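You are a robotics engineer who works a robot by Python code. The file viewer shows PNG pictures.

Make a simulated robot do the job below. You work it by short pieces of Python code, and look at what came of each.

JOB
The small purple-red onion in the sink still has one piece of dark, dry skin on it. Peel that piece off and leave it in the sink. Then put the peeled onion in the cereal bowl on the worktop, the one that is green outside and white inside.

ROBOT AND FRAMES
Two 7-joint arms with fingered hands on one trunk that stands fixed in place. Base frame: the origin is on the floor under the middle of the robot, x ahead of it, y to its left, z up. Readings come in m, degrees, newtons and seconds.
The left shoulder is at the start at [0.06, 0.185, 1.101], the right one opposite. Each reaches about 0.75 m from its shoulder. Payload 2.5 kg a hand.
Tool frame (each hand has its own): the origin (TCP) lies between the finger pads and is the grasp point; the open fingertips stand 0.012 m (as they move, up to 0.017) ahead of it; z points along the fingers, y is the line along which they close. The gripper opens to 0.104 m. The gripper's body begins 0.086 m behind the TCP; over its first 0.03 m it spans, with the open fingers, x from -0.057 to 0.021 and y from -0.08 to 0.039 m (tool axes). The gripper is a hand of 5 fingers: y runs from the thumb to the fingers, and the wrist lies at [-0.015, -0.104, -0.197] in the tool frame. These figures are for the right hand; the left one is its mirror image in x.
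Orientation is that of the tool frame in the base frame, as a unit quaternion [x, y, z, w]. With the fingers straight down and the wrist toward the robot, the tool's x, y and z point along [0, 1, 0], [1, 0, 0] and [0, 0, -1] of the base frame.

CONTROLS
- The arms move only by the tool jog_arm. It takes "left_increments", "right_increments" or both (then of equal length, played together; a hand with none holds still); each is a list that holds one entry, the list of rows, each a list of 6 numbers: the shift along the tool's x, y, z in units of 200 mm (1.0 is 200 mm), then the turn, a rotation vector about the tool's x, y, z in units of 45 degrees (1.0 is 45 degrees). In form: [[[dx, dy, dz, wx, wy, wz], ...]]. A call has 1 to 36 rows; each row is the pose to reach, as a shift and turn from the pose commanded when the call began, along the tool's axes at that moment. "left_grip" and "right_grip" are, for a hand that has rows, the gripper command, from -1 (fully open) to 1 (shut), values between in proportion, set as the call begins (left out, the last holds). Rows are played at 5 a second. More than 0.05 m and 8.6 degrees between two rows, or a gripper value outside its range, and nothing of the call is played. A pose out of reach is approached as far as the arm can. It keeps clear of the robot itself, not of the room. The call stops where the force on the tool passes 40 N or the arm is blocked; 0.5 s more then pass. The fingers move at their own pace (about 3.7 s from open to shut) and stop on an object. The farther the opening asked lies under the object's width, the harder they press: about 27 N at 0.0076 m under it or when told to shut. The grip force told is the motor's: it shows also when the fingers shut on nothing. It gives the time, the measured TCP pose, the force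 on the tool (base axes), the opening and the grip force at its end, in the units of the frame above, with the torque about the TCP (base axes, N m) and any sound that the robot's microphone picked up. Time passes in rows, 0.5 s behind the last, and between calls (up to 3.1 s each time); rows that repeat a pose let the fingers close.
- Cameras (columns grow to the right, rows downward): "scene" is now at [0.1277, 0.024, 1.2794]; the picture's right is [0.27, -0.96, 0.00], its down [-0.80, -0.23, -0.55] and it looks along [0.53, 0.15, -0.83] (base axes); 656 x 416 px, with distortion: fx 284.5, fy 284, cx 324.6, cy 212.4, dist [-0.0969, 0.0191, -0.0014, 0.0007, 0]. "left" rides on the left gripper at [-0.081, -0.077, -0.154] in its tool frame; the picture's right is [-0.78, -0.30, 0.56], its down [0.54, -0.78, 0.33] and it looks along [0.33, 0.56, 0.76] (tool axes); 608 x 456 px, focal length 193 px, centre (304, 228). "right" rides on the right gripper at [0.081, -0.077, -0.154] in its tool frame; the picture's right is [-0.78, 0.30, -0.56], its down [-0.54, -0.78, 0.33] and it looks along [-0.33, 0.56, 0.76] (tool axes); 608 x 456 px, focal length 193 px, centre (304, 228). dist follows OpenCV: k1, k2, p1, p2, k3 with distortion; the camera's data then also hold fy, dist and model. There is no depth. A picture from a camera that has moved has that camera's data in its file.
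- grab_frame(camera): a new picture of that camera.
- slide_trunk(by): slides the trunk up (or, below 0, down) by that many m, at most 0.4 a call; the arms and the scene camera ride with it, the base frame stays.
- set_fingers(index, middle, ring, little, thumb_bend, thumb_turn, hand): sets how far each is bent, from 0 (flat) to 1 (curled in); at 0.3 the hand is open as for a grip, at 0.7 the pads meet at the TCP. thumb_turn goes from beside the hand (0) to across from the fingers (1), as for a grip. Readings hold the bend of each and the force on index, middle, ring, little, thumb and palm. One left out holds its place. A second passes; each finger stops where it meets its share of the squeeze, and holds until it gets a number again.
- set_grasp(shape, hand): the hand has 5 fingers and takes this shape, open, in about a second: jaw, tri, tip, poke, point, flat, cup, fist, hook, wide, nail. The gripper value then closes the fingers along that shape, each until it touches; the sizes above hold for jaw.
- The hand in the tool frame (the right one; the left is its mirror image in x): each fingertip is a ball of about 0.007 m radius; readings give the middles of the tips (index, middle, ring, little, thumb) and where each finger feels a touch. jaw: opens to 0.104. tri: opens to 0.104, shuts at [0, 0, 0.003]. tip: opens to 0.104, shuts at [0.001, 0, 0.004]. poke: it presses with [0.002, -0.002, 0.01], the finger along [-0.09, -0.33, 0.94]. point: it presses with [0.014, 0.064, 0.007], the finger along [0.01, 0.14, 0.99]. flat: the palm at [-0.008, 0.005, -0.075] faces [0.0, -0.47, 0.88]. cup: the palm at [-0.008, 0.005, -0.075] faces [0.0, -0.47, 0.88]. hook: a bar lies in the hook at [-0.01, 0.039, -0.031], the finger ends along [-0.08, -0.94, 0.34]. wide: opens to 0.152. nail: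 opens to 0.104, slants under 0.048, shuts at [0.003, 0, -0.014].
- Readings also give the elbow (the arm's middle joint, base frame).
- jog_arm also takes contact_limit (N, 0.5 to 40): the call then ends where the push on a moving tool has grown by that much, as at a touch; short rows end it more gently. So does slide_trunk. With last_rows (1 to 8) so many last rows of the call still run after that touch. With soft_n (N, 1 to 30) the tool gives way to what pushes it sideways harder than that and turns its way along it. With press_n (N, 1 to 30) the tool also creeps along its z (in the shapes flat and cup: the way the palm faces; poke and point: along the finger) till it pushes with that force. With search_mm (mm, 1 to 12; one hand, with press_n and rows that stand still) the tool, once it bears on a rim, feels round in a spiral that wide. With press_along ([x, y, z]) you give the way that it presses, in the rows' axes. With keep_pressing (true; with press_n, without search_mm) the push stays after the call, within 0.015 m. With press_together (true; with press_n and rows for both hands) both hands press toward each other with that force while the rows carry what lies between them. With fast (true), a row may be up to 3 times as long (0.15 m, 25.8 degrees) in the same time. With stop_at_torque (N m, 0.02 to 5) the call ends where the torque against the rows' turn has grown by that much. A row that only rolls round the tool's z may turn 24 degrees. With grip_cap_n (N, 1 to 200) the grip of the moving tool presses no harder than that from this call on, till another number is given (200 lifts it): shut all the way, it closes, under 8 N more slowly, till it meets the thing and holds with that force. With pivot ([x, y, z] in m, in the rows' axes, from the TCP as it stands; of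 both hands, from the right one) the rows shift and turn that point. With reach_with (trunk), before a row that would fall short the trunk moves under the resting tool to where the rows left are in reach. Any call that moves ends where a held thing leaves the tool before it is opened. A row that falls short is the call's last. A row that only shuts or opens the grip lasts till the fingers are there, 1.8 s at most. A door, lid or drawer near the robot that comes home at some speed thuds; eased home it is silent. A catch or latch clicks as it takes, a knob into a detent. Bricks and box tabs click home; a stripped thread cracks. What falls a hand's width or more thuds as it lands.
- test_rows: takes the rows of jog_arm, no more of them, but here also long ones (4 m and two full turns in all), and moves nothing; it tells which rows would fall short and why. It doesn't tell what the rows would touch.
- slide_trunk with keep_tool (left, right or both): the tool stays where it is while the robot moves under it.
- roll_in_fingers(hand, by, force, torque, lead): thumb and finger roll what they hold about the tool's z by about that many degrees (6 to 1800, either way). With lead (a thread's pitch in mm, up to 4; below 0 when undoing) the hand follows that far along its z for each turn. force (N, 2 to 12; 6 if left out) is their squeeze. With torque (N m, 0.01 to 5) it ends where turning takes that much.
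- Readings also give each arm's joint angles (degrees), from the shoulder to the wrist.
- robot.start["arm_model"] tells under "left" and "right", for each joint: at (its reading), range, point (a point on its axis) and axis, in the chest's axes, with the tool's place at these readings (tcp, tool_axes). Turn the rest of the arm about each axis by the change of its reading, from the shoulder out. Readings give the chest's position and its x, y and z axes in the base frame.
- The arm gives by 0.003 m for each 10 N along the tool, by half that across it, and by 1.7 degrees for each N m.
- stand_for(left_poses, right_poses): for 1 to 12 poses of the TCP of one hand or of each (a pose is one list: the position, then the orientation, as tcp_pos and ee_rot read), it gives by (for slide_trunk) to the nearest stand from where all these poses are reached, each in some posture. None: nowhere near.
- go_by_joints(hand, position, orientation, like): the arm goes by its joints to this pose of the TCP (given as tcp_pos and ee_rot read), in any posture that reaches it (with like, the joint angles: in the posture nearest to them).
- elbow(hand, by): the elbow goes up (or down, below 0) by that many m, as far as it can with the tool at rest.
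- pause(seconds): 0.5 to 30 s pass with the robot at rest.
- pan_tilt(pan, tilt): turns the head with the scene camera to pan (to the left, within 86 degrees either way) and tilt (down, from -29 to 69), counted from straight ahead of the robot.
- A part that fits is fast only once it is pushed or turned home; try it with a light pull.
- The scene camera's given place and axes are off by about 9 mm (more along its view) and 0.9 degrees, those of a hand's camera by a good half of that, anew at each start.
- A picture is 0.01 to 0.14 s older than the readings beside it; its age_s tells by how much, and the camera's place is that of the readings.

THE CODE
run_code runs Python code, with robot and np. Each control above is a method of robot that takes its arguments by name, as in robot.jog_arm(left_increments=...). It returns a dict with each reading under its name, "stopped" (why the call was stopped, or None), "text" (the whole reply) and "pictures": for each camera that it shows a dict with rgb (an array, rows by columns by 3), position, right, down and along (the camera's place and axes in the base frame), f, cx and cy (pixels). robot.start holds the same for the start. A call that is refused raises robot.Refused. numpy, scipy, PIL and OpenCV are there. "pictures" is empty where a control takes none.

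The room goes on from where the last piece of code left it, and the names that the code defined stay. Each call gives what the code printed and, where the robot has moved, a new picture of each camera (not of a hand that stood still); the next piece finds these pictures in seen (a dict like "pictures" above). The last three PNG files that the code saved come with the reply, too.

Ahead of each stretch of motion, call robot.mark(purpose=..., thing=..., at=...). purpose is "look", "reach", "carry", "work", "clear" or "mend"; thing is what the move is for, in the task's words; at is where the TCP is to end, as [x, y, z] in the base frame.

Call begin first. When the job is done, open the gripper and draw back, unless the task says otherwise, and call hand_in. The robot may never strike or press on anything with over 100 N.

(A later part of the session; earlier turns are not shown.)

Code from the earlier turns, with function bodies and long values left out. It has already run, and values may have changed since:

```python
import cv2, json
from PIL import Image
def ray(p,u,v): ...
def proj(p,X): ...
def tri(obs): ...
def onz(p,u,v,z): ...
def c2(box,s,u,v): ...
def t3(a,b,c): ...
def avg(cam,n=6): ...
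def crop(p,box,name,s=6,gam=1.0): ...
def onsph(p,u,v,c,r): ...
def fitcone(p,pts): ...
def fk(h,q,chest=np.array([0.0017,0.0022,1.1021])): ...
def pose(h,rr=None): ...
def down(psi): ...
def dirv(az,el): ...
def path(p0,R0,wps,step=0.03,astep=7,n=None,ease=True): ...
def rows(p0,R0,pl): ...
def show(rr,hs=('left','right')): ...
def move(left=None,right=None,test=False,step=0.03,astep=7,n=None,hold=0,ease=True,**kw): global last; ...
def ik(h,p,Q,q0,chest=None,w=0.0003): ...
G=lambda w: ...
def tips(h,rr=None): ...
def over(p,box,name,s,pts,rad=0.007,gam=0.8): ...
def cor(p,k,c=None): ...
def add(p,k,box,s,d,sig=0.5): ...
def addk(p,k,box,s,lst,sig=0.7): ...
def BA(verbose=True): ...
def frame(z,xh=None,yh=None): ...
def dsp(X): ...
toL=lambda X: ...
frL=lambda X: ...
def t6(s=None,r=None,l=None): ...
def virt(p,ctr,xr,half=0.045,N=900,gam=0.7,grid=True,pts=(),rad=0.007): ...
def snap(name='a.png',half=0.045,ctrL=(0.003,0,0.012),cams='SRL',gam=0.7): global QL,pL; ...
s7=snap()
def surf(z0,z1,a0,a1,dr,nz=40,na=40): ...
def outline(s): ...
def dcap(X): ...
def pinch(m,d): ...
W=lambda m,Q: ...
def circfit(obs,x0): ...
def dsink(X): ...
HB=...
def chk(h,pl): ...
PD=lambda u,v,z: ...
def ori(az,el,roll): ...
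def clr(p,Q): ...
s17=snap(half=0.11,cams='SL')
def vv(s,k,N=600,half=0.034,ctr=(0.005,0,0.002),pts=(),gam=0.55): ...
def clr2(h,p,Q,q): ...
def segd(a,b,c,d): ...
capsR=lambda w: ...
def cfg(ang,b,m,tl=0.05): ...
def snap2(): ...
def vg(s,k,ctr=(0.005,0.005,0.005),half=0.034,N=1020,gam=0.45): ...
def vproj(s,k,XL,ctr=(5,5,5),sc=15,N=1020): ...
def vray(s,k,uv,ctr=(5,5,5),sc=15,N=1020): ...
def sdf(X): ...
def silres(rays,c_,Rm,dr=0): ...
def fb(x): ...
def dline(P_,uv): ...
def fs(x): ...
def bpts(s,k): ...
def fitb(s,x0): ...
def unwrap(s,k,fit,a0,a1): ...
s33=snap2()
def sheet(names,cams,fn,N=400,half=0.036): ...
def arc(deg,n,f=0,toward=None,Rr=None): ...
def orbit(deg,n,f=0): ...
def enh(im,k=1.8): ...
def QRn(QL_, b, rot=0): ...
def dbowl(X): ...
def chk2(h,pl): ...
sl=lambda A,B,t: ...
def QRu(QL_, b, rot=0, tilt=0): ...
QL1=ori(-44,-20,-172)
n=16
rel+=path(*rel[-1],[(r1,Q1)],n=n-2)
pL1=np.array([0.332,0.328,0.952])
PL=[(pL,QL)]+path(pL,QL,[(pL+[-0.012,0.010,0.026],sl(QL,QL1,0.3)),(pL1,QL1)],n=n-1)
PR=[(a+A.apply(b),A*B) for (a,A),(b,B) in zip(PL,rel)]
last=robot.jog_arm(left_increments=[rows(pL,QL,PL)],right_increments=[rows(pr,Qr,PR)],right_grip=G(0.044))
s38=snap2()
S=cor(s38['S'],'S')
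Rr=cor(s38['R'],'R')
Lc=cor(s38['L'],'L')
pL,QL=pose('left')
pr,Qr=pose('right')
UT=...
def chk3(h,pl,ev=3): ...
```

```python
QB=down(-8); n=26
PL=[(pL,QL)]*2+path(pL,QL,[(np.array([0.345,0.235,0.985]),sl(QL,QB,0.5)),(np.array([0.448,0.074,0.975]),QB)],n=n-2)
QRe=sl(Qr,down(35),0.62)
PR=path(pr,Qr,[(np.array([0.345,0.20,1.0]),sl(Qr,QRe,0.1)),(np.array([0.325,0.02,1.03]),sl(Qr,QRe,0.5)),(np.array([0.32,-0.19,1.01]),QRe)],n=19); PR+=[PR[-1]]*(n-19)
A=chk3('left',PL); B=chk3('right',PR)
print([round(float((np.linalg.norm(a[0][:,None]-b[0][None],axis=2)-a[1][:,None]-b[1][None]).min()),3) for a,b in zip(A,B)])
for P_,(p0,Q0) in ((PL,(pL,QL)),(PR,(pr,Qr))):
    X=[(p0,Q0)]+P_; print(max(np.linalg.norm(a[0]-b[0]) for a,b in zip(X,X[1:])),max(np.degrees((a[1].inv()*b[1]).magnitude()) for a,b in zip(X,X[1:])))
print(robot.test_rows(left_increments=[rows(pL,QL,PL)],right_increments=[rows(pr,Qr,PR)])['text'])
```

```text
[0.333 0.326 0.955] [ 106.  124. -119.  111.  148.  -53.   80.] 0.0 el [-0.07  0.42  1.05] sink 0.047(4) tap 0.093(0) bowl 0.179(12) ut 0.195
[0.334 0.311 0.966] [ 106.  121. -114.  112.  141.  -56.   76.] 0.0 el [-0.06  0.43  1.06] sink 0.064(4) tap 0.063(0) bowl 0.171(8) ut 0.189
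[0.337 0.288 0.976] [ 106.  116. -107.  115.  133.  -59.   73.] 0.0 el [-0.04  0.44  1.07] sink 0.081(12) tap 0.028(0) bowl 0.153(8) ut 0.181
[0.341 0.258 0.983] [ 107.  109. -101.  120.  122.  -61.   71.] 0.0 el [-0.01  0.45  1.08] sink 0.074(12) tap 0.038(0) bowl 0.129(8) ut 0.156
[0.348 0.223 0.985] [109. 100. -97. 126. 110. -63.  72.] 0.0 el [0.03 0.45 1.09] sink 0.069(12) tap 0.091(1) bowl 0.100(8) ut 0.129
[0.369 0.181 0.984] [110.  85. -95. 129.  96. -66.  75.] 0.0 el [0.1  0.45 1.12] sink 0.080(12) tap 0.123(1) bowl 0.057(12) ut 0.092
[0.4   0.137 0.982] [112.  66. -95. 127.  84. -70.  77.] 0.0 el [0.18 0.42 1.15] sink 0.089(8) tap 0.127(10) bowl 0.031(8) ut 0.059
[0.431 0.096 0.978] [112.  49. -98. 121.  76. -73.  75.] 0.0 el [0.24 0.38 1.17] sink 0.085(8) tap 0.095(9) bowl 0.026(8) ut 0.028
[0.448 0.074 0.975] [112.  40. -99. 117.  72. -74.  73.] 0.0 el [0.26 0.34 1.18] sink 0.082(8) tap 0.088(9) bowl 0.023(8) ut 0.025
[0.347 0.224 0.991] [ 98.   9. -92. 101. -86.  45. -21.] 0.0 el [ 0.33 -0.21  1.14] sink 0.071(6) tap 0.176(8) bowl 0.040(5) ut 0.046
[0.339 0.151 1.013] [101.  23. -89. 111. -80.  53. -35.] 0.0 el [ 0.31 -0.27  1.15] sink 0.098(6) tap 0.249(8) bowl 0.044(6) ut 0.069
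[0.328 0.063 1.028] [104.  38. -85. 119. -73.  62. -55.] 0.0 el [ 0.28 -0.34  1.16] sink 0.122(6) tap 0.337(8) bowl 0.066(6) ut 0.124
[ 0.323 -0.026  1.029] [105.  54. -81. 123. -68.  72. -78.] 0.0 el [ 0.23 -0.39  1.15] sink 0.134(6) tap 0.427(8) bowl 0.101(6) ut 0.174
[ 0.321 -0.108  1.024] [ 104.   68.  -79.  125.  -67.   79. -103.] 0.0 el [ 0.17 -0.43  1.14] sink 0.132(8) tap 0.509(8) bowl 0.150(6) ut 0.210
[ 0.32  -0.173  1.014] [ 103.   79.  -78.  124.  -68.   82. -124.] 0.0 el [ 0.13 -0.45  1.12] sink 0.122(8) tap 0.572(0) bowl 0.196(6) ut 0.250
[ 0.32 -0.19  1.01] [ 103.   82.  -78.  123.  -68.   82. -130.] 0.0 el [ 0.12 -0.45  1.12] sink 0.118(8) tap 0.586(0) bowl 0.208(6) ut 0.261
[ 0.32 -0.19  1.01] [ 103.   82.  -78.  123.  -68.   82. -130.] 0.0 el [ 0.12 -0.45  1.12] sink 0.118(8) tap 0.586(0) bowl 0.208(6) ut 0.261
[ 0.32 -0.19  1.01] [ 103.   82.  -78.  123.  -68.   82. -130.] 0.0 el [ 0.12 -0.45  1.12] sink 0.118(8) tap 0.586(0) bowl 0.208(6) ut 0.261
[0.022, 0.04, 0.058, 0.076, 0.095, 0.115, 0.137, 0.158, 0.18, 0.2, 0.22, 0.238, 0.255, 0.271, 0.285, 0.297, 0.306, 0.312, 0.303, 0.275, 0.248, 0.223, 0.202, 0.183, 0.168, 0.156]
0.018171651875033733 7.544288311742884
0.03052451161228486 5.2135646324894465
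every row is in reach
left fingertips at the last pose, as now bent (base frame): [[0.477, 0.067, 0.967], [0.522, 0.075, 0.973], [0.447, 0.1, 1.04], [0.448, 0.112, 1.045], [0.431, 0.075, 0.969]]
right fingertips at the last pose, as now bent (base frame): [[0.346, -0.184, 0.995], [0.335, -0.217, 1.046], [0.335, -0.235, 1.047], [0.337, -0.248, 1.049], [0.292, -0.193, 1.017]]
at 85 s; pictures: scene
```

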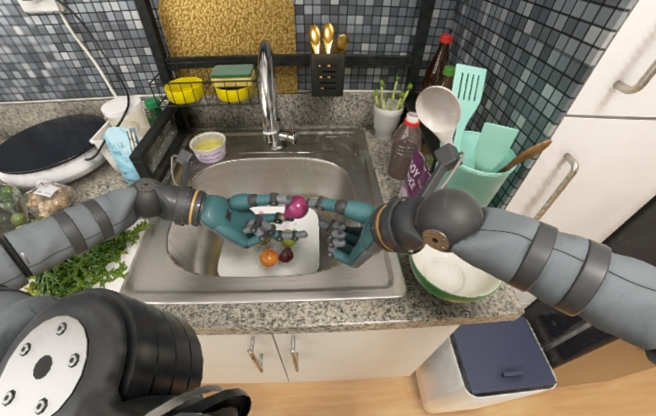

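```python
L33=cor(s33['L'],'L'); print([onz(L33,u,v,0).round(2) for u,v in ((407,319),(439,418),(520,432),(600,445))], s17['r']['right_elbow'],robot.start.get('right_elbow'))
PL=[(pL,QL)]*1+path(pL,QL,[(np.array([0.332,0.275,0.975]),sl(QL,QB,0.2)),(np.array([0.35,0.21,0.988]),sl(QL,QB,0.52)),(np.array([0.448,0.074,0.975]),QB)],n=n-1)
PR=path(pr,Qr,[(np.array([0.345,0.20,1.0]),sl(Qr,QRe,0.1)),(np.array([0.33,0.03,1.025]),sl(Qr,QRe,0.5)),(np.array([0.34,-0.165,1.0]),QRe)],n=17); PR+=[PR[-1]]*(n-17)
A=chk3('left',PL,2); B=chk3('right',PR,4)
print([round(float((np.linalg.norm(a[0][:,None]-b[0][None],axis=2)-a[1][:,None]-b[1][None]).min()),3) for a,b in zip(A,B)])
print(robot.test_rows(left_increments=[rows(pL,QL,PL)],right_increments=[rows(pr,Qr,PR)])['text'])
```

```text
[array([ 0.71, -1.49,  0.  ]), array([ 0.03, -1.57,  0.  ]), array([-0.15, -3.12,  0.  ]), array([-0.58, -6.77,  0.  ])] [0.1499, -0.4382, 1.1216] [0.2534, -0.1985, 1.2902]
[0.333 0.321 0.956] [ 106.  124. -119.  113.  147.  -52.   81.] 0.0 el [-0.07  0.42  1.05] sink 0.045(4) tap 0.091(0) bowl 0.175(12) ut 0.194
[0.332 0.304 0.964] [ 105.  123. -115.  115.  143.  -53.   79.] 0.0 el [-0.07  0.42  1.06] sink 0.051(4) tap 0.071(0) bowl 0.165(12) ut 0.189
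[0.332 0.284 0.972] [ 105.  121. -111.  118.  138.  -54.   78.] 0.0 el [-0.06  0.43  1.06] sink 0.061(4) tap 0.049(0) bowl 0.151(8) ut 0.184
[0.332 0.265 0.978] [ 104.  117. -107.  121.  132.  -55.   77.] 0.0 el [-0.04  0.43  1.07] sink 0.061(12) tap 0.035(0) bowl 0.137(8) ut 0.180
[0.336 0.247 0.983] [ 105.  113. -103.  123.  125.  -56.   76.] 0.0 el [-0.02  0.44  1.08] sink 0.061(12) tap 0.039(0) bowl 0.123(8) ut 0.165
[0.342 0.23  0.987] [106. 107. -99. 125. 118. -59.  76.] 0.0 el [0.   0.45 1.08] sink 0.063(12) tap 0.067(0) bowl 0.109(8) ut 0.147
[0.35  0.209 0.988] [107.  99. -96. 127. 110. -61.  77.] 0.0 el [0.04 0.45 1.09] sink 0.067(12) tap 0.095(1) bowl 0.088(12) ut 0.128
[0.361 0.186 0.988] [108.  90. -94. 129. 101. -63.  78.] 0.0 el [0.08 0.45 1.11] sink 0.076(12) tap 0.110(1) bowl 0.064(12) ut 0.108
[0.377 0.161 0.987] [109.  79. -93. 129.  94. -66.  79.] 0.0 el [0.12 0.45 1.12] sink 0.084(12) tap 0.132(11) bowl 0.042(12) ut 0.082
[0.395 0.137 0.985] [111.  68. -94. 128.  86. -69.  79.] 0.0 el [0.17 0.43 1.14] sink 0.091(12) tap 0.130(10) bowl 0.033(12) ut 0.065
[0.414 0.113 0.982] [111.  57. -95. 125.  81. -72.  78.] 0.0 el [0.21 0.4  1.16] sink 0.089(8) tap 0.114(9) bowl 0.030(8) ut 0.042
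[0.432 0.092 0.978] [112.  48. -97. 121.  76. -73.  76.] 0.0 el [0.24 0.37 1.17] sink 0.085(8) tap 0.093(9) bowl 0.026(8) ut 0.028
[0.448 0.074 0.975] [112.  40. -99. 117.  72. -75.  73.] 0.0 el [0.26 0.35 1.18] sink 0.082(8) tap 0.087(9) bowl 0.023(8) ut 0.025
[0.345 0.195 1.001] [100.  15. -91. 105. -83.  48. -26.] 0.0 el [ 0.32 -0.23  1.15] sink 0.083(6) tap 0.204(8) bowl 0.040(5) ut 0.050
[0.332 0.076 1.023] [104.  36. -86. 118. -74.  61. -53.] 0.0 el [ 0.28 -0.33  1.16] sink 0.117(6) tap 0.324(8) bowl 0.059(6) ut 0.113
[ 0.331 -0.048  1.021] [104.  57. -81. 123. -70.  73. -88.] 0.0 el [ 0.22 -0.4   1.15] sink 0.130(8) tap 0.448(8) bowl 0.105(6) ut 0.174
[ 0.338 -0.147  1.005] [ 103.   73.  -80.  123.  -71.   79. -120.] 0.0 el [ 0.16 -0.44  1.13] sink 0.113(8) tap 0.545(0) bowl 0.165(6) ut 0.222
[ 0.34  -0.165  1.   ] [ 102.   75.  -80.  122.  -72.   79. -126.] 0.0 el [ 0.14 -0.44  1.12] sink 0.108(8) tap 0.559(0) bowl 0.177(6) ut 0.232
[ 0.34  -0.165  1.   ] [ 102.   75.  -80.  122.  -72.   79. -126.] 0.0 el [ 0.14 -0.44  1.12] sink 0.108(8) tap 0.559(0) bowl 0.177(6) ut 0.232
[ 0.34  -0.165  1.   ] [ 102.   75.  -80.  122.  -72.   79. -126.] 0.0 el [ 0.14 -0.44  1.12] sink 0.108(8) tap 0.559(0) bowl 0.177(6) ut 0.232
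[0.023, 0.035, 0.049, 0.064, 0.081, 0.1, 0.121, 0.143, 0.166, 0.188, 0.21, 0.23, 0.249, 0.264, 0.277, 0.287, 0.293, 0.282, 0.255, 0.23, 0.206, 0.184, 0.165, 0.149, 0.136, 0.125]
every row is in reach
left fingertips at the last pose, as now bent (base frame): [[0.477, 0.067, 0.967], [0.522, 0.075, 0.973], [0.447, 0.1, 1.04], [0.448, 0.112, 1.045], [0.431, 0.075, 0.969]]
right fingertips at the last pose, as now bent (base frame): [[0.366, -0.159, 0.985], [0.355, -0.192, 1.036], [0.355, -0.21, 1.037], [0.356, -0.223, 1.039], [0.312, -0.168, 1.007]]
at 85 s; pictures: scene
```

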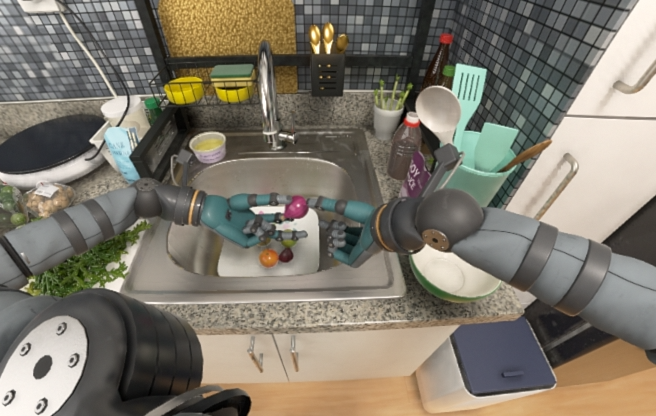

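```python
robot.mark(purpose='carry',thing='peeled onion',at=[0.452,0.073,0.906])
last=robot.set_fingers(middle=0.46,hand='left'); show(last,['left'])
ff=last['left_finger forces']
if last['stopped'] is None and min(ff[0],ff[4])>3:
    last=robot.jog_arm(left_increments=[rows(*pose('left'),PL)],right_increments=[rows(*pose('right'),PR)]); show(last)
s39=snap(cams='SL',half=0.06)
```

```text
t 86.1 stopped None {}
left {'tcp_pos': [0.3334, 0.3275, 0.9515], 'ee_rot': [0.168, -0.572, 0.731, -0.332], 'contact_force': [-0.1, -0.5, -0.2], 'mean force': [-0.02, -0.15, -0.58], 'torque': [0.06, 0.03, -0.04], 'grip_width': 0.0324, 'grasp_force': 4.3, 'shape': 'fingers', 'bend': [0.47, 0.43, 1.0, 1.0, 0.69, 1.0], 'finger forces': [4.5, 0.0, 0.0, 0.0, 4.1, 0.0], 'fingertips': [[0.0001, 0.0301, 0.008], [0.0115, 0.041, 0.006], [0.0249, -0.0046, -0.0661], [0.0369, -0.0048, -0.0703], [-0.0009, -0.0171, 0.0064]], 'touch': [[-0.0015, 0.0249, 0.0093], None, None, None, [-0.0009, -0.0123, 0.0081]], 'joint angles': [105.6, 126.0, -119.7, 113.0, 148.7, -51.6, 82.1], 'elbow': [-0.0783, 0.4152, 1.0502]}
t 92.4 stopped None {}
left {'tcp_pos': [0.4467, 0.0763, 0.9757], 'ee_rot': [0.754, 0.657, 0.001, 0.003], 'contact_force': [0.9, 0.0, -1.1], 'torque': [0.05, -0.03, -0.02], 'grip_width': 0.0324, 'grasp_force': 3.5, 'shape': 'fingers', 'bend': [0.48, 0.43, 1.0, 1.0, 0.69, 1.0], 'finger forces': [4.2, 0.1, 0.1, 0.1, 4.1, 0.1], 'fingertips': [[0.0001, 0.0301, 0.008], [0.0111, 0.0411, 0.0049], [0.0249, -0.0046, -0.0661], [0.0369, -0.0048, -0.0703], [-0.0009, -0.0171, 0.0064]], 'touch': [[-0.0016, 0.0247, 0.0091], None, None, None, [-0.0004, -0.0122, 0.008]], 'joint angles': [109.8, 41.7, -95.9, 119.1, 70.8, -76.5, 73.2], 'elbow': [0.2619, 0.3496, 1.17]}
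right {'tcp_pos': [0.3417, -0.1646, 1.0008], 'ee_rot': [0.657, 0.698, 0.011, -0.286], 'contact_force': [0.0, 0.3, 0.9], 'torque': [0.02, 0.02, 0.0], 'grip_width': 0.045, 'grasp_force': 0.0, 'shape': 'tip', 'bend': [0.53, 0.93, 0.95, 0.96, 0.52, 1.0], 'finger forces': [0.0, 0.1, 0.1, 0.0, 0.0, 0.1], 'fingertips': [[-0.0001, 0.0295, 0.0046], [-0.0091, -0.0044, -0.0469], [-0.0249, -0.0072, -0.0547], [-0.0355, -0.0083, -0.0623], [0.0001, -0.0301, 0.0028]], 'joint angles': [100.7, 75.6, -78.5, 122.6, -71.6, 79.2, -125.8], 'elbow': [0.1457, -0.4438, 1.1183]}
right tips in L [[-243.8  -46.6  -10.3]
 [-259.9  -99.   -33.6]]
at 92 s; pictures: scene, right, left, a.png
```

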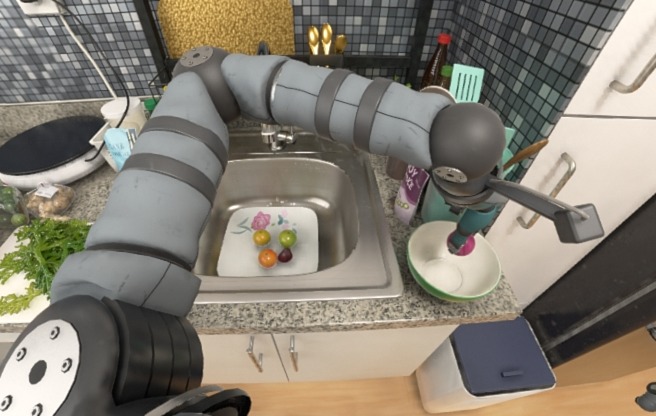

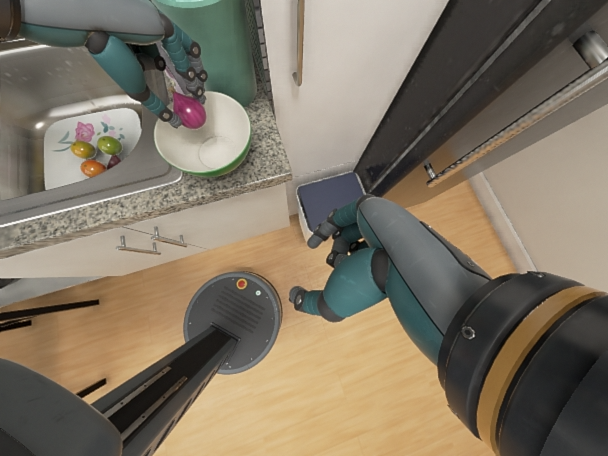

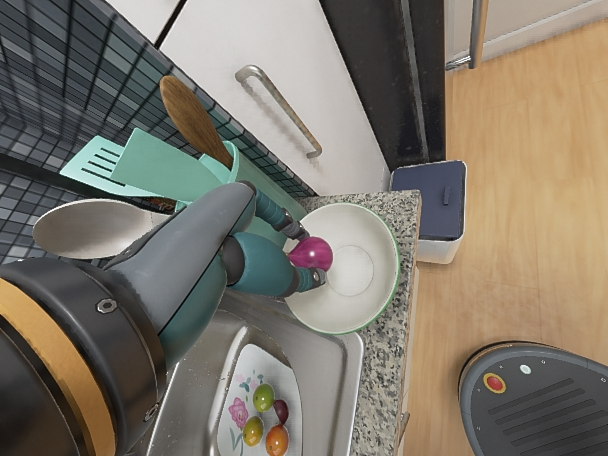

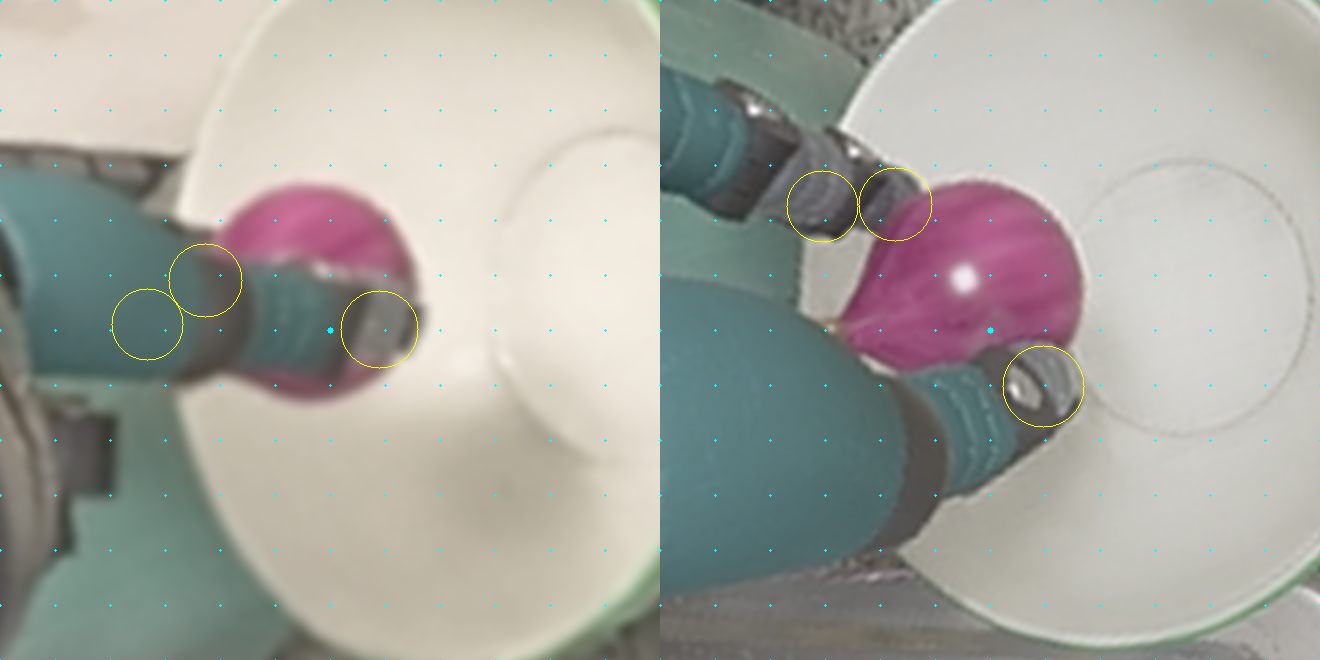

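```python
S=cor(s39['S'],'S'); Lc=cor(s39['L'],'L'); Rr=cor(avg('right',4),'R')
bt=tri([(S,443.5,277),(Rr,216,153),(Lc,350,270.5)]); on=tri([(S,462,243),(Rr,193,115),(Lc,314.5,255)]); print(bt,on,toL(on[0])*1000)
print(tri([(Rr,216,153),(Lc,350,270.5)]),tri([(Rr,193,115),(Lc,314.5,255)]))
for P_,box,fn in ((S,(400,205,510,315),'a.png'),(Rr,(148,75,258,185),'b.png')): crop(P_,box,fn,8,1.2)
```

```text
(array([0.4519, 0.0702, 0.873 ]), [array([-0.9, -1.4]), array([-0.4,  0.4]), array([ 1.7, -1. ])]) (array([0.4566, 0.0721, 0.9592]), [array([-1.3, -0. ]), array([-1.3, -1.2]), array([ 2.1, -1.9])]) [-2.7283 10.3234 16.6111]
(array([0.4548, 0.0745, 0.8667]), [array([-0.1,  0.2]), array([-0.2, -0.2])]) (array([0.461 , 0.0784, 0.9503]), [array([ 0. , -0.3]), array([0.3, 0.3])])
at 92 s; pictures: a.png, b.png
```

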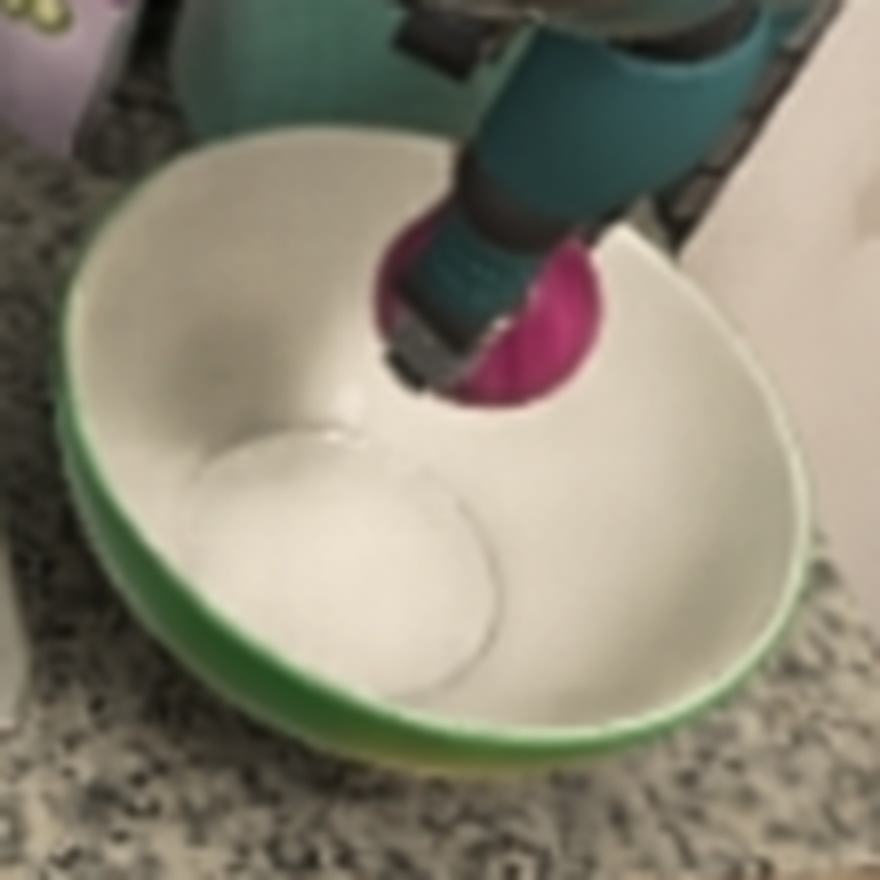

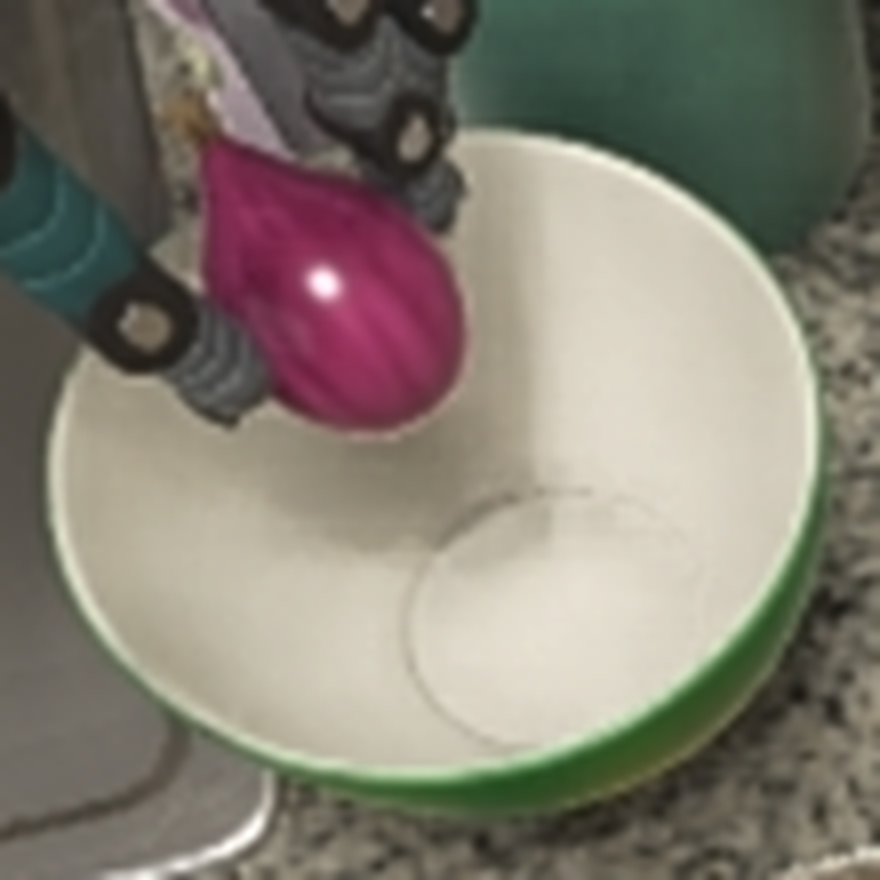

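```python
pe=np.array([0.445,0.075,0.904]); robot.mark(purpose='carry',thing='peeled onion',at=[0.445,0.075,0.908])
move(left=[(pe,QB)],n=14,ease=False,contact_limit=2.6)
s40=snap(cams='SRL',half=0.06)
```

```text
t 95.6 stopped None {}
left {'tcp_pos': [0.4461, 0.0745, 0.9034], 'ee_rot': [0.754, 0.657, 0.001, -0.001], 'contact_force': [0.7, 1.6, -0.6], 'torque': [0.0, -0.01, 0.01], 'grip_width': 0.0324, 'grasp_force': 4.0, 'shape': 'fingers', 'bend': [0.48, 0.43, 1.0, 1.0, 0.69, 1.0], 'finger forces': [4.2, 0.0, 0.0, 0.1, 4.0, 0.1], 'fingertips': [[0.0001, 0.0301, 0.008], [0.0111, 0.0411, 0.0049], [0.0249, -0.0046, -0.0661], [0.0369, -0.0048, -0.0703], [-0.0009, -0.0171, 0.0064]], 'touch': [[-0.0004, 0.0246, 0.0084], None, None, None, [-0.0011, -0.0122, 0.0078]], 'joint angles': [101.2, 41.1, -102.2, 121.4, 57.8, -72.1, 79.8], 'elbow': [0.2738, 0.3464, 1.1377]}
Traceback (most recent call last):
  File "code90", line 3, in <module>
    s40=snap(cams='SRL',half=0.06)
  File "code22", line 11, in snap
    ims.append(virt(cor(out[k],k),frL(ctrL),QL.apply([0,0,1]),half,660,gam,pts=T))
               ~~~~^^^^^^^^^^^^^^^^^^^^^^^^^^^^^^^^^^^^^^^^^^^^^^^^^^^^^^^^^^^^^^
  File "code20", line 12, in virt
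    e=Y-p['position']; k=D/(e@n); cv2.circle(im,(int(N/2+k*(e@a)*sc),int(N/2+k*(e@b)*sc)),int(rad*k*sc),(255,255,0),1)
                                  ~~~~~~~~~~^^^^^^^^^^^^^^^^^^^^^^^^^^^^^^^^^^^^^^^^^^^^^^^^^^^^^^^^^^^^^^^^^^^^^^^^^^
cv2.error: OpenCV(4.12.0) /io/opencv/modules/imgproc/src/drawing.cpp:1912: error: (-215:Assertion failed) radius >= 0 && thickness <= MAX_THICKNESS && 0 <= shift && shift <= XY_SHIFT in function 'circle'
at 96 s; pictures: scene, left
```

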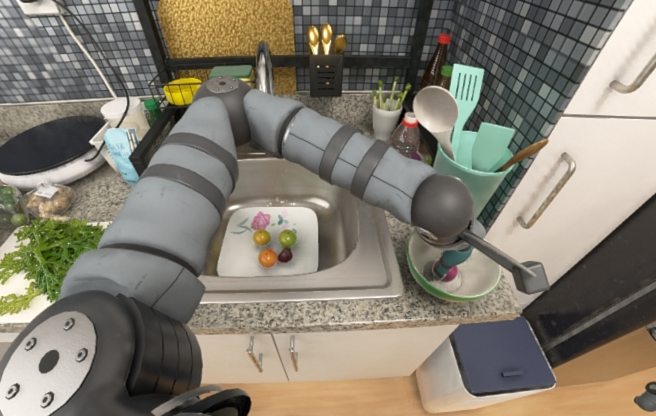

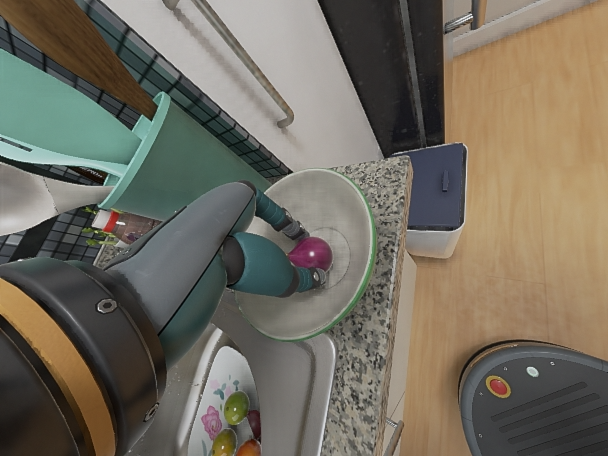

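```python
s40={k:avg(c,4) for k,c in zip('SRL',('scene','right','left'))}; s40['r']=last; pL,QL=pose('left')
crop(s40['S'],(415,245,475,305),'a.png',14,0.9); crop(s40['R'],(185,115,245,175),'b.png',14,0.9); crop(s40['L'],(280,215,364,299),'c.png',10,0.8)
```

```text
at 96 s; pictures: a.png, b.png, c.png
```

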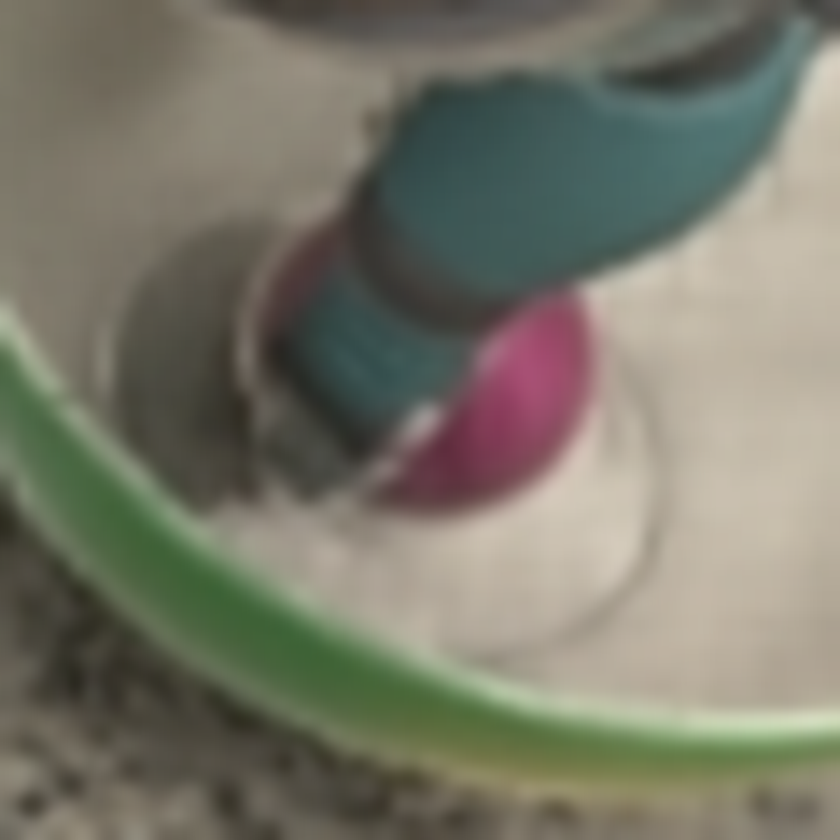

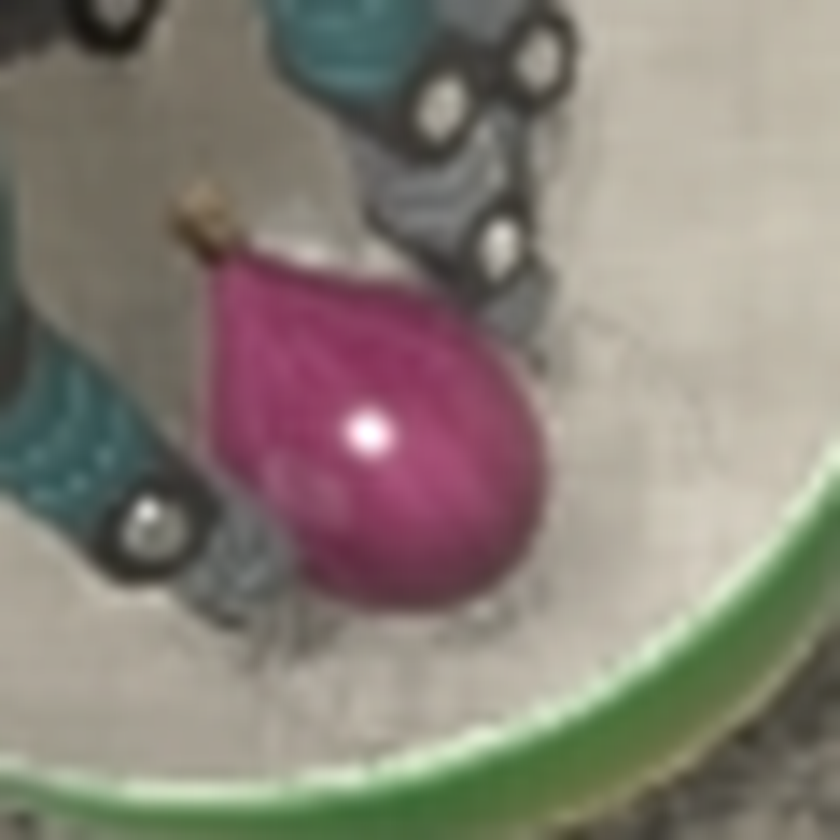

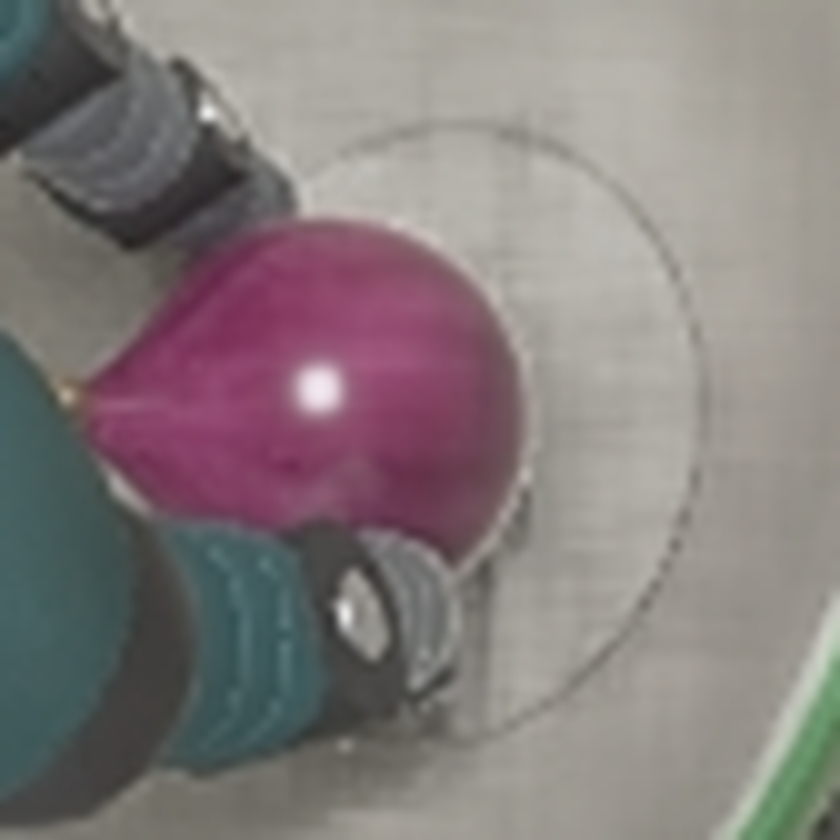

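```python
p0,Q0=pose('left'); yl=Q0.apply([0,1,0]); dn=np.array([0,0,-0.0015])
pl=[(p0+dn,Q0),(p0+dn+yl*0.001,Q0),(p0+dn+yl*0.003,Q0),(p0+dn+yl*0.004,Q0)]
pend=np.array([0.385,0.105,1.02])
pl+=path(*pl[-1],[(p0+yl*0.004+[0,0,0.06],Q0),(pend,Q0)],n=8)
chk3('left',pl[6:],2); t=robot.test_rows(left_increments=[rows(p0,Q0,pl)])['text']; print(t)
if t.startswith('every row'):
    robot.mark(purpose='clear',thing='peeled onion',at=pend.tolist())
    last=robot.jog_arm(left_increments=[rows(p0,Q0,pl)],left_grip=G(0.056)); show(last,['left'])
s41={k:avg(c,4) for k,c in zip('SRL',('scene','right','left'))}
Image.fromarray(np.hstack([np.array(crop(s41['S'],(400,205,510,315),None,6,0.9)),np.array(crop(s41['R'],(148,75,258,185),None,6,0.9)),np.array(crop(s41['S'],(215,185,325,295),None,6,0.9))])).save('a.png')
```

```text
[0.448 0.075 0.975] [109.  41. -96. 118.  71. -76.  72.] 0.0 el [0.26 0.35 1.17] sink 0.082(8) tap 0.085(9) bowl 0.023(8) ut 0.028
[0.419 0.089 1.004] [114.  46. -93. 124.  77. -80.  72.] 0.0 el [0.24 0.36 1.18] sink 0.111(8) tap 0.093(9) bowl 0.052(8) ut 0.031
[0.385 0.105 1.02 ] [118.  51. -90. 131.  82. -84.  73.] 0.0 el [0.22 0.38 1.19] sink 0.127(8) tap 0.107(9) bowl 0.068(8) ut 0.059
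every row is in reach
left fingertips at the last pose, as now bent (base frame): [[0.414, 0.099, 1.012], [0.427, 0.11, 1.015], [0.384, 0.13, 1.087], [0.384, 0.142, 1.092], [0.368, 0.106, 1.015]]
t 98.4 stopped None {}
left {'tcp_pos': [0.3851, 0.104, 1.0204], 'ee_rot': [0.754, 0.657, 0.001, -0.001], 'contact_force': [-0.9, 1.2, 1.0], 'torque': [-0.01, 0.02, -0.02], 'grip_width': 0.0601, 'grasp_force': 0.0, 'shape': 'tri', 'bend': [0.44, 0.48, 0.95, 0.96, 0.48, 1.0], 'finger forces': [0.0, 0.1, 0.0, 0.0, 0.0, 0.1], 'fingertips': [[-0.0084, 0.0411, 0.004], [0.009, 0.0358, 0.0041], [0.0252, -0.0067, -0.0546], [0.036, -0.0076, -0.0619], [0.0001, -0.0365, 0.0035]], 'joint angles': [119.2, 50.8, -90.9, 130.8, 82.6, -83.5, 73.7], 'elbow': [0.2251, 0.3811, 1.1879]}
at 98 s; pictures: scene, left, a.png
```

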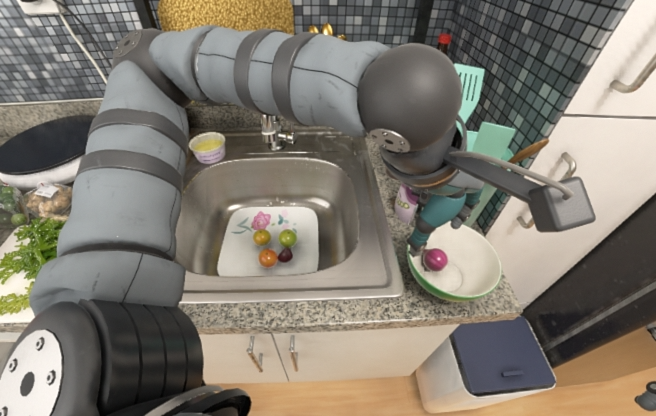

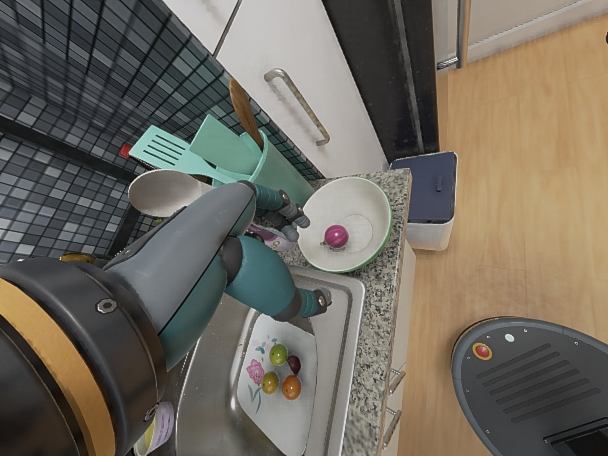

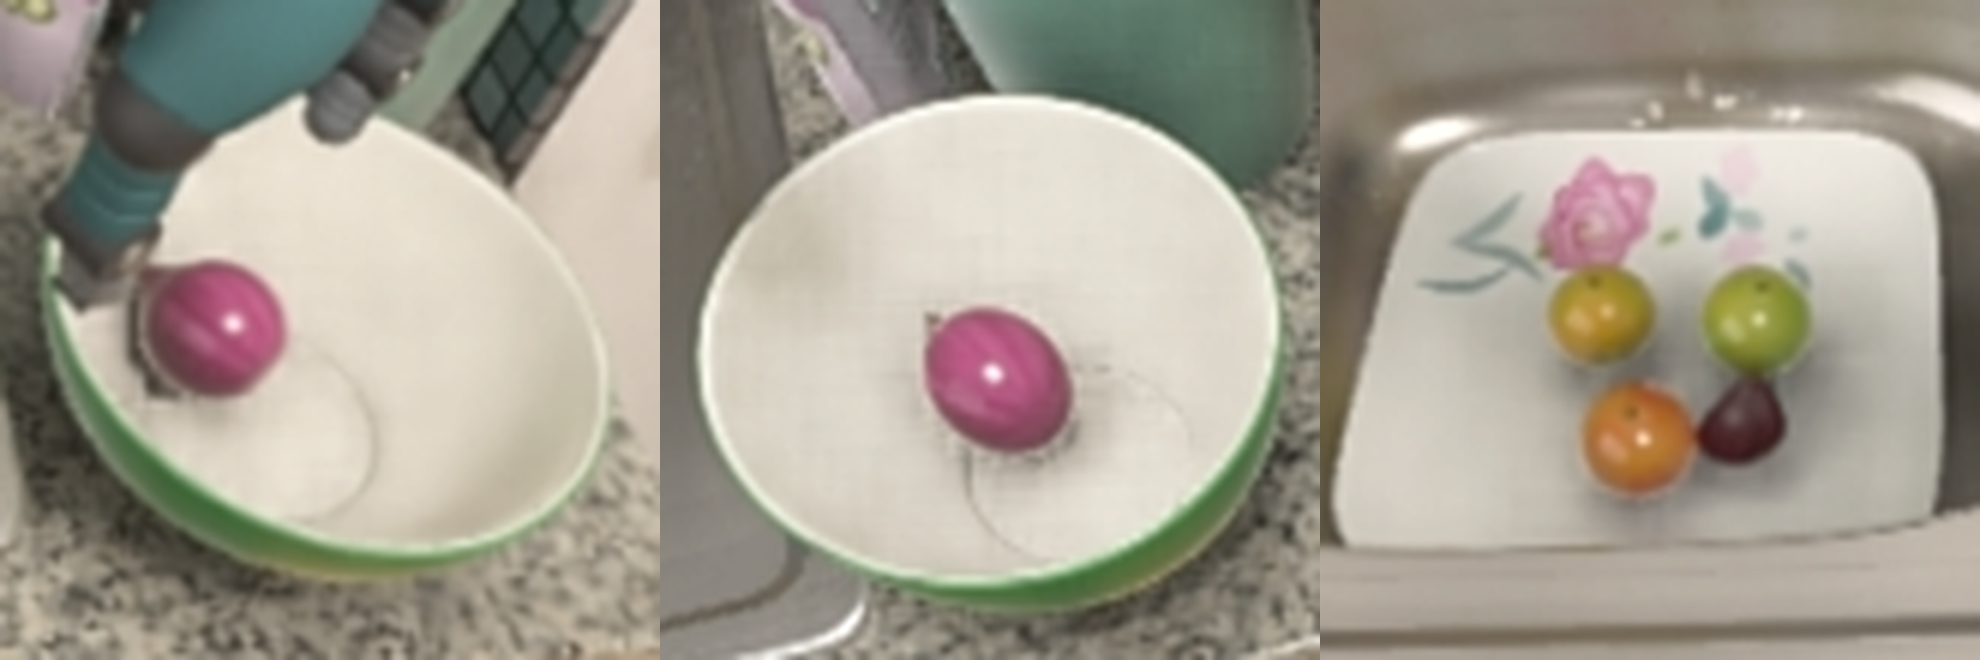

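```python
now=avg('scene',4); nr=avg('right',4)
early=[(k,v) for k,v in list(globals().items()) if isinstance(v,dict) and 'rgb' in v and np.shape(v['rgb'])[1]==656 and np.dot(v['along'],now['along'])>0.9995]
print([k for k,v in early]); e0=early[0][1] if early else s7['S']
Image.fromarray(np.hstack([cv2.resize(x['rgb'].astype(np.uint8),None,fx=1.5,fy=1.5,interpolation=cv2.INTER_CUBIC) for x in (e0,now)])).save('a.png')
Image.fromarray(np.hstack([np.array(crop(x,(148,75,258,185),None,6,0.9)) for x in (s41['R'],nr)])).save('b.png')
Image.fromarray(np.hstack([cv2.resize(x['rgb'].astype(np.uint8),None,fx=1.5,fy=1.5,interpolation=cv2.INTER_CUBIC) for x in (s7['S'],s40['S'])])).save('c.png')
```

```text
['S', 'S1', 'S2', 'S1c', 'S3', 'S4', 'Lq', 'S6', 'S6c', 'now']
at 98 s; pictures: a.png, b.png, c.png
```

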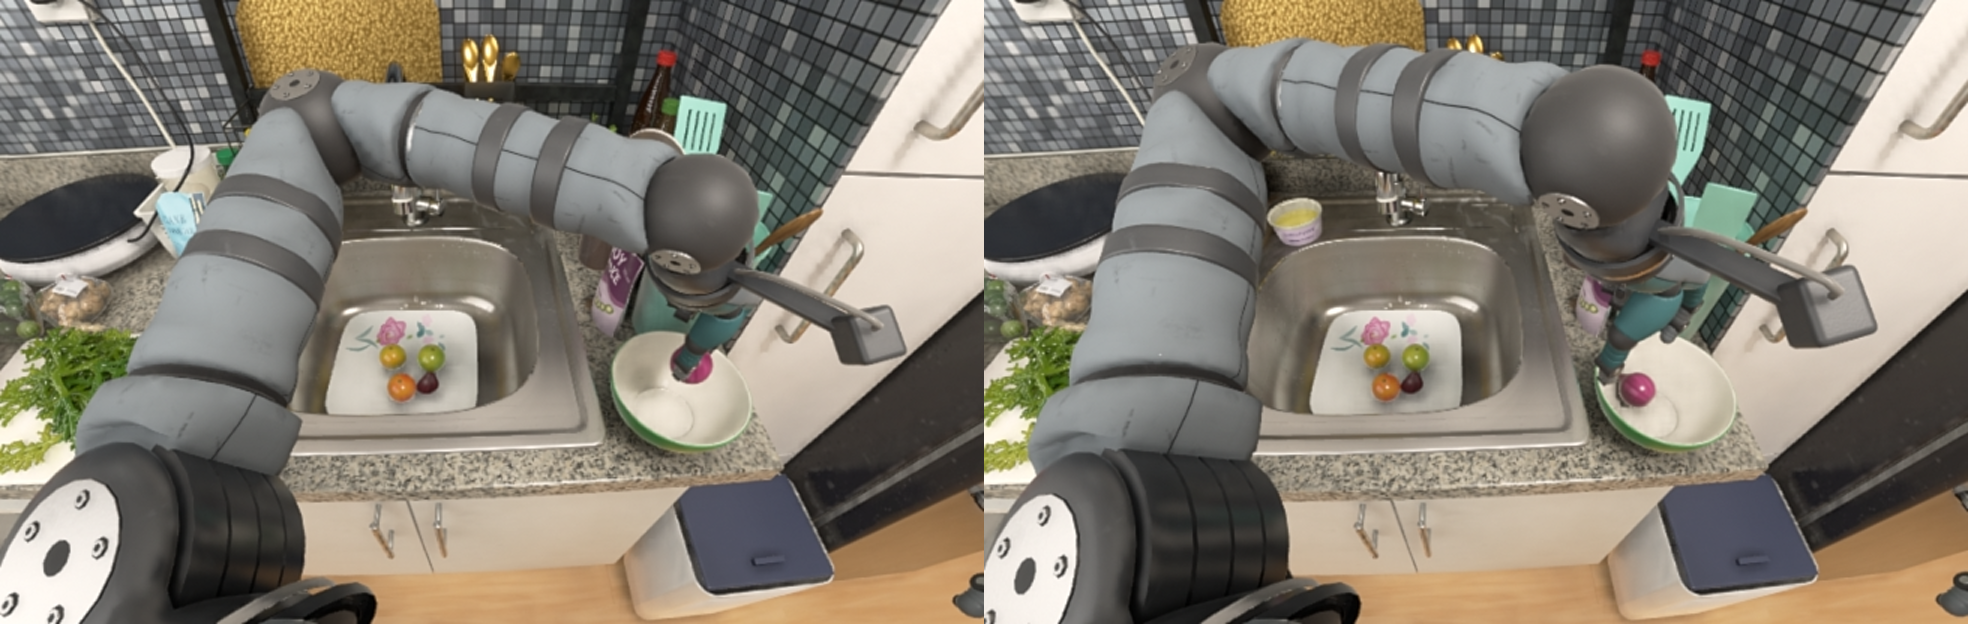

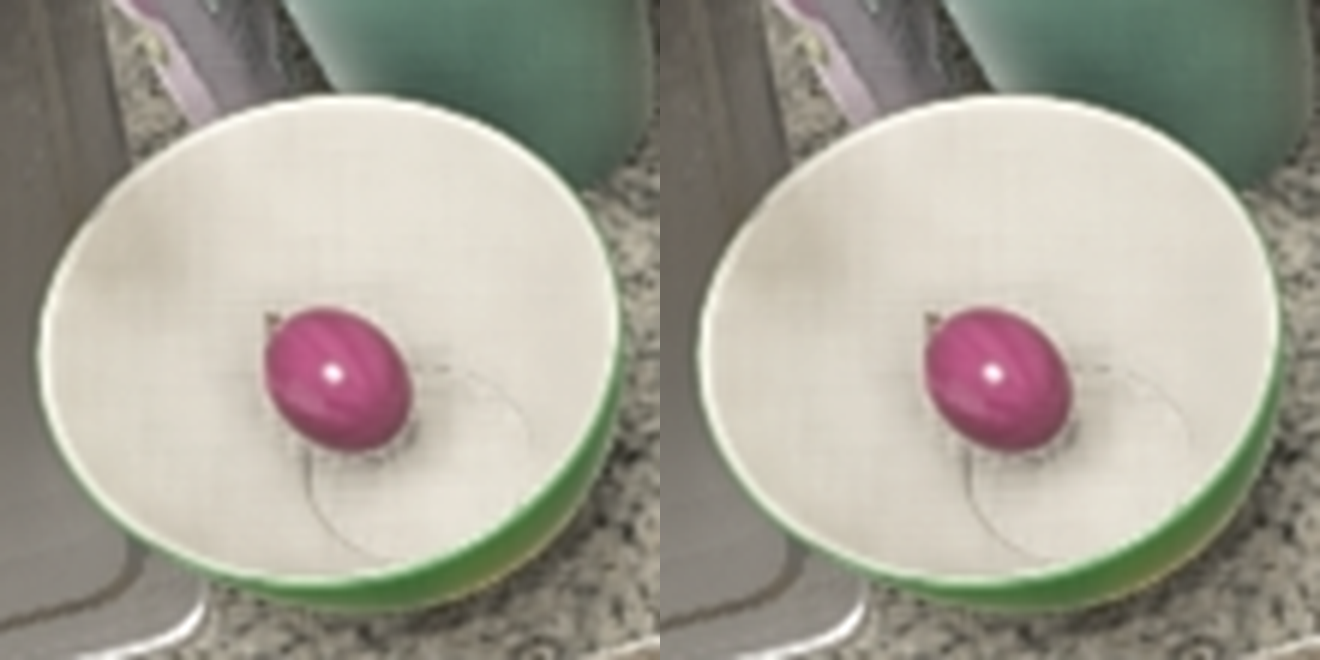

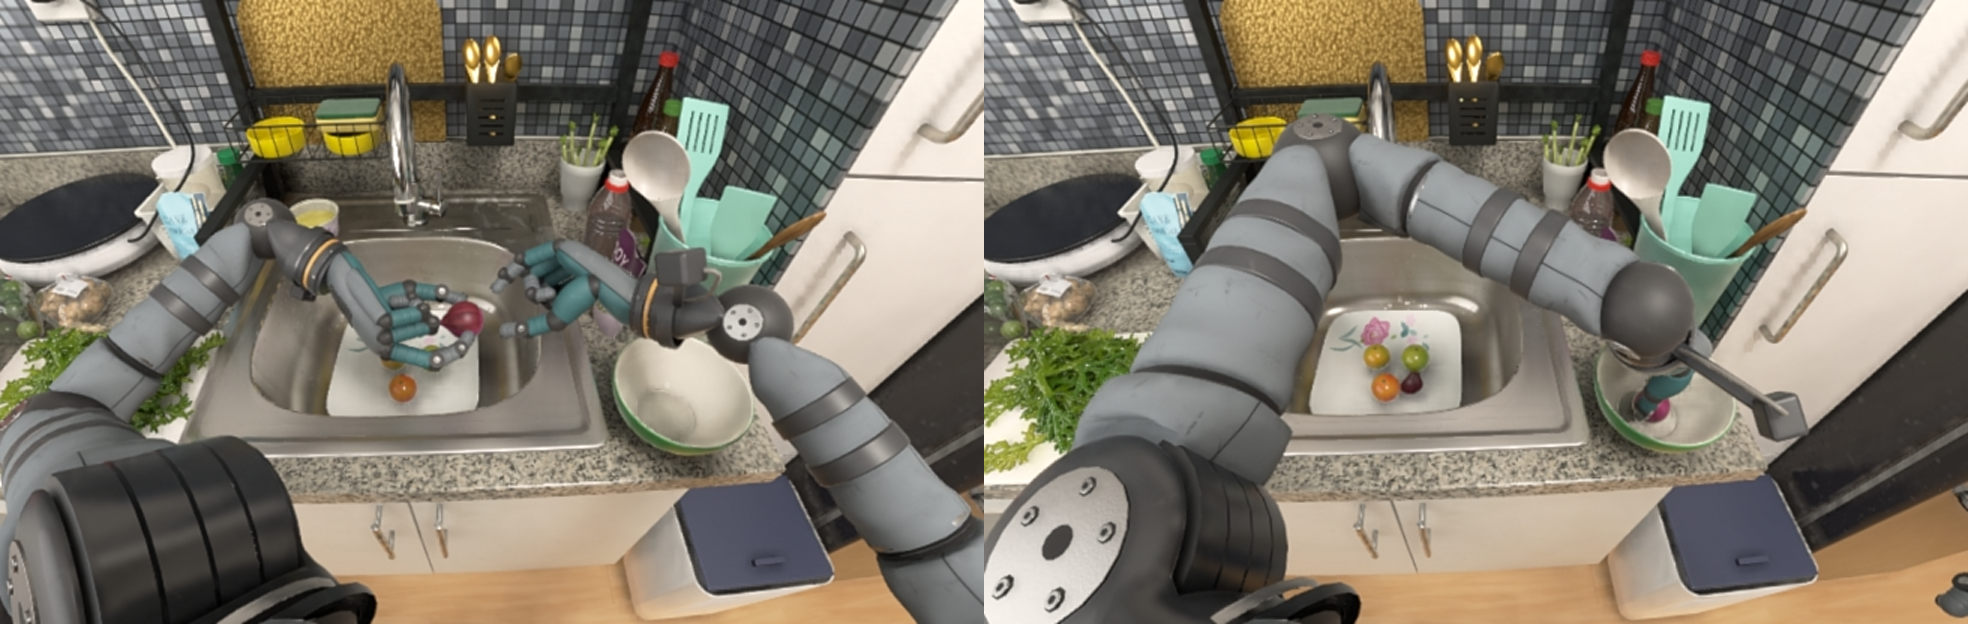

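Request:
hand_in()

```text
Handed in.
```

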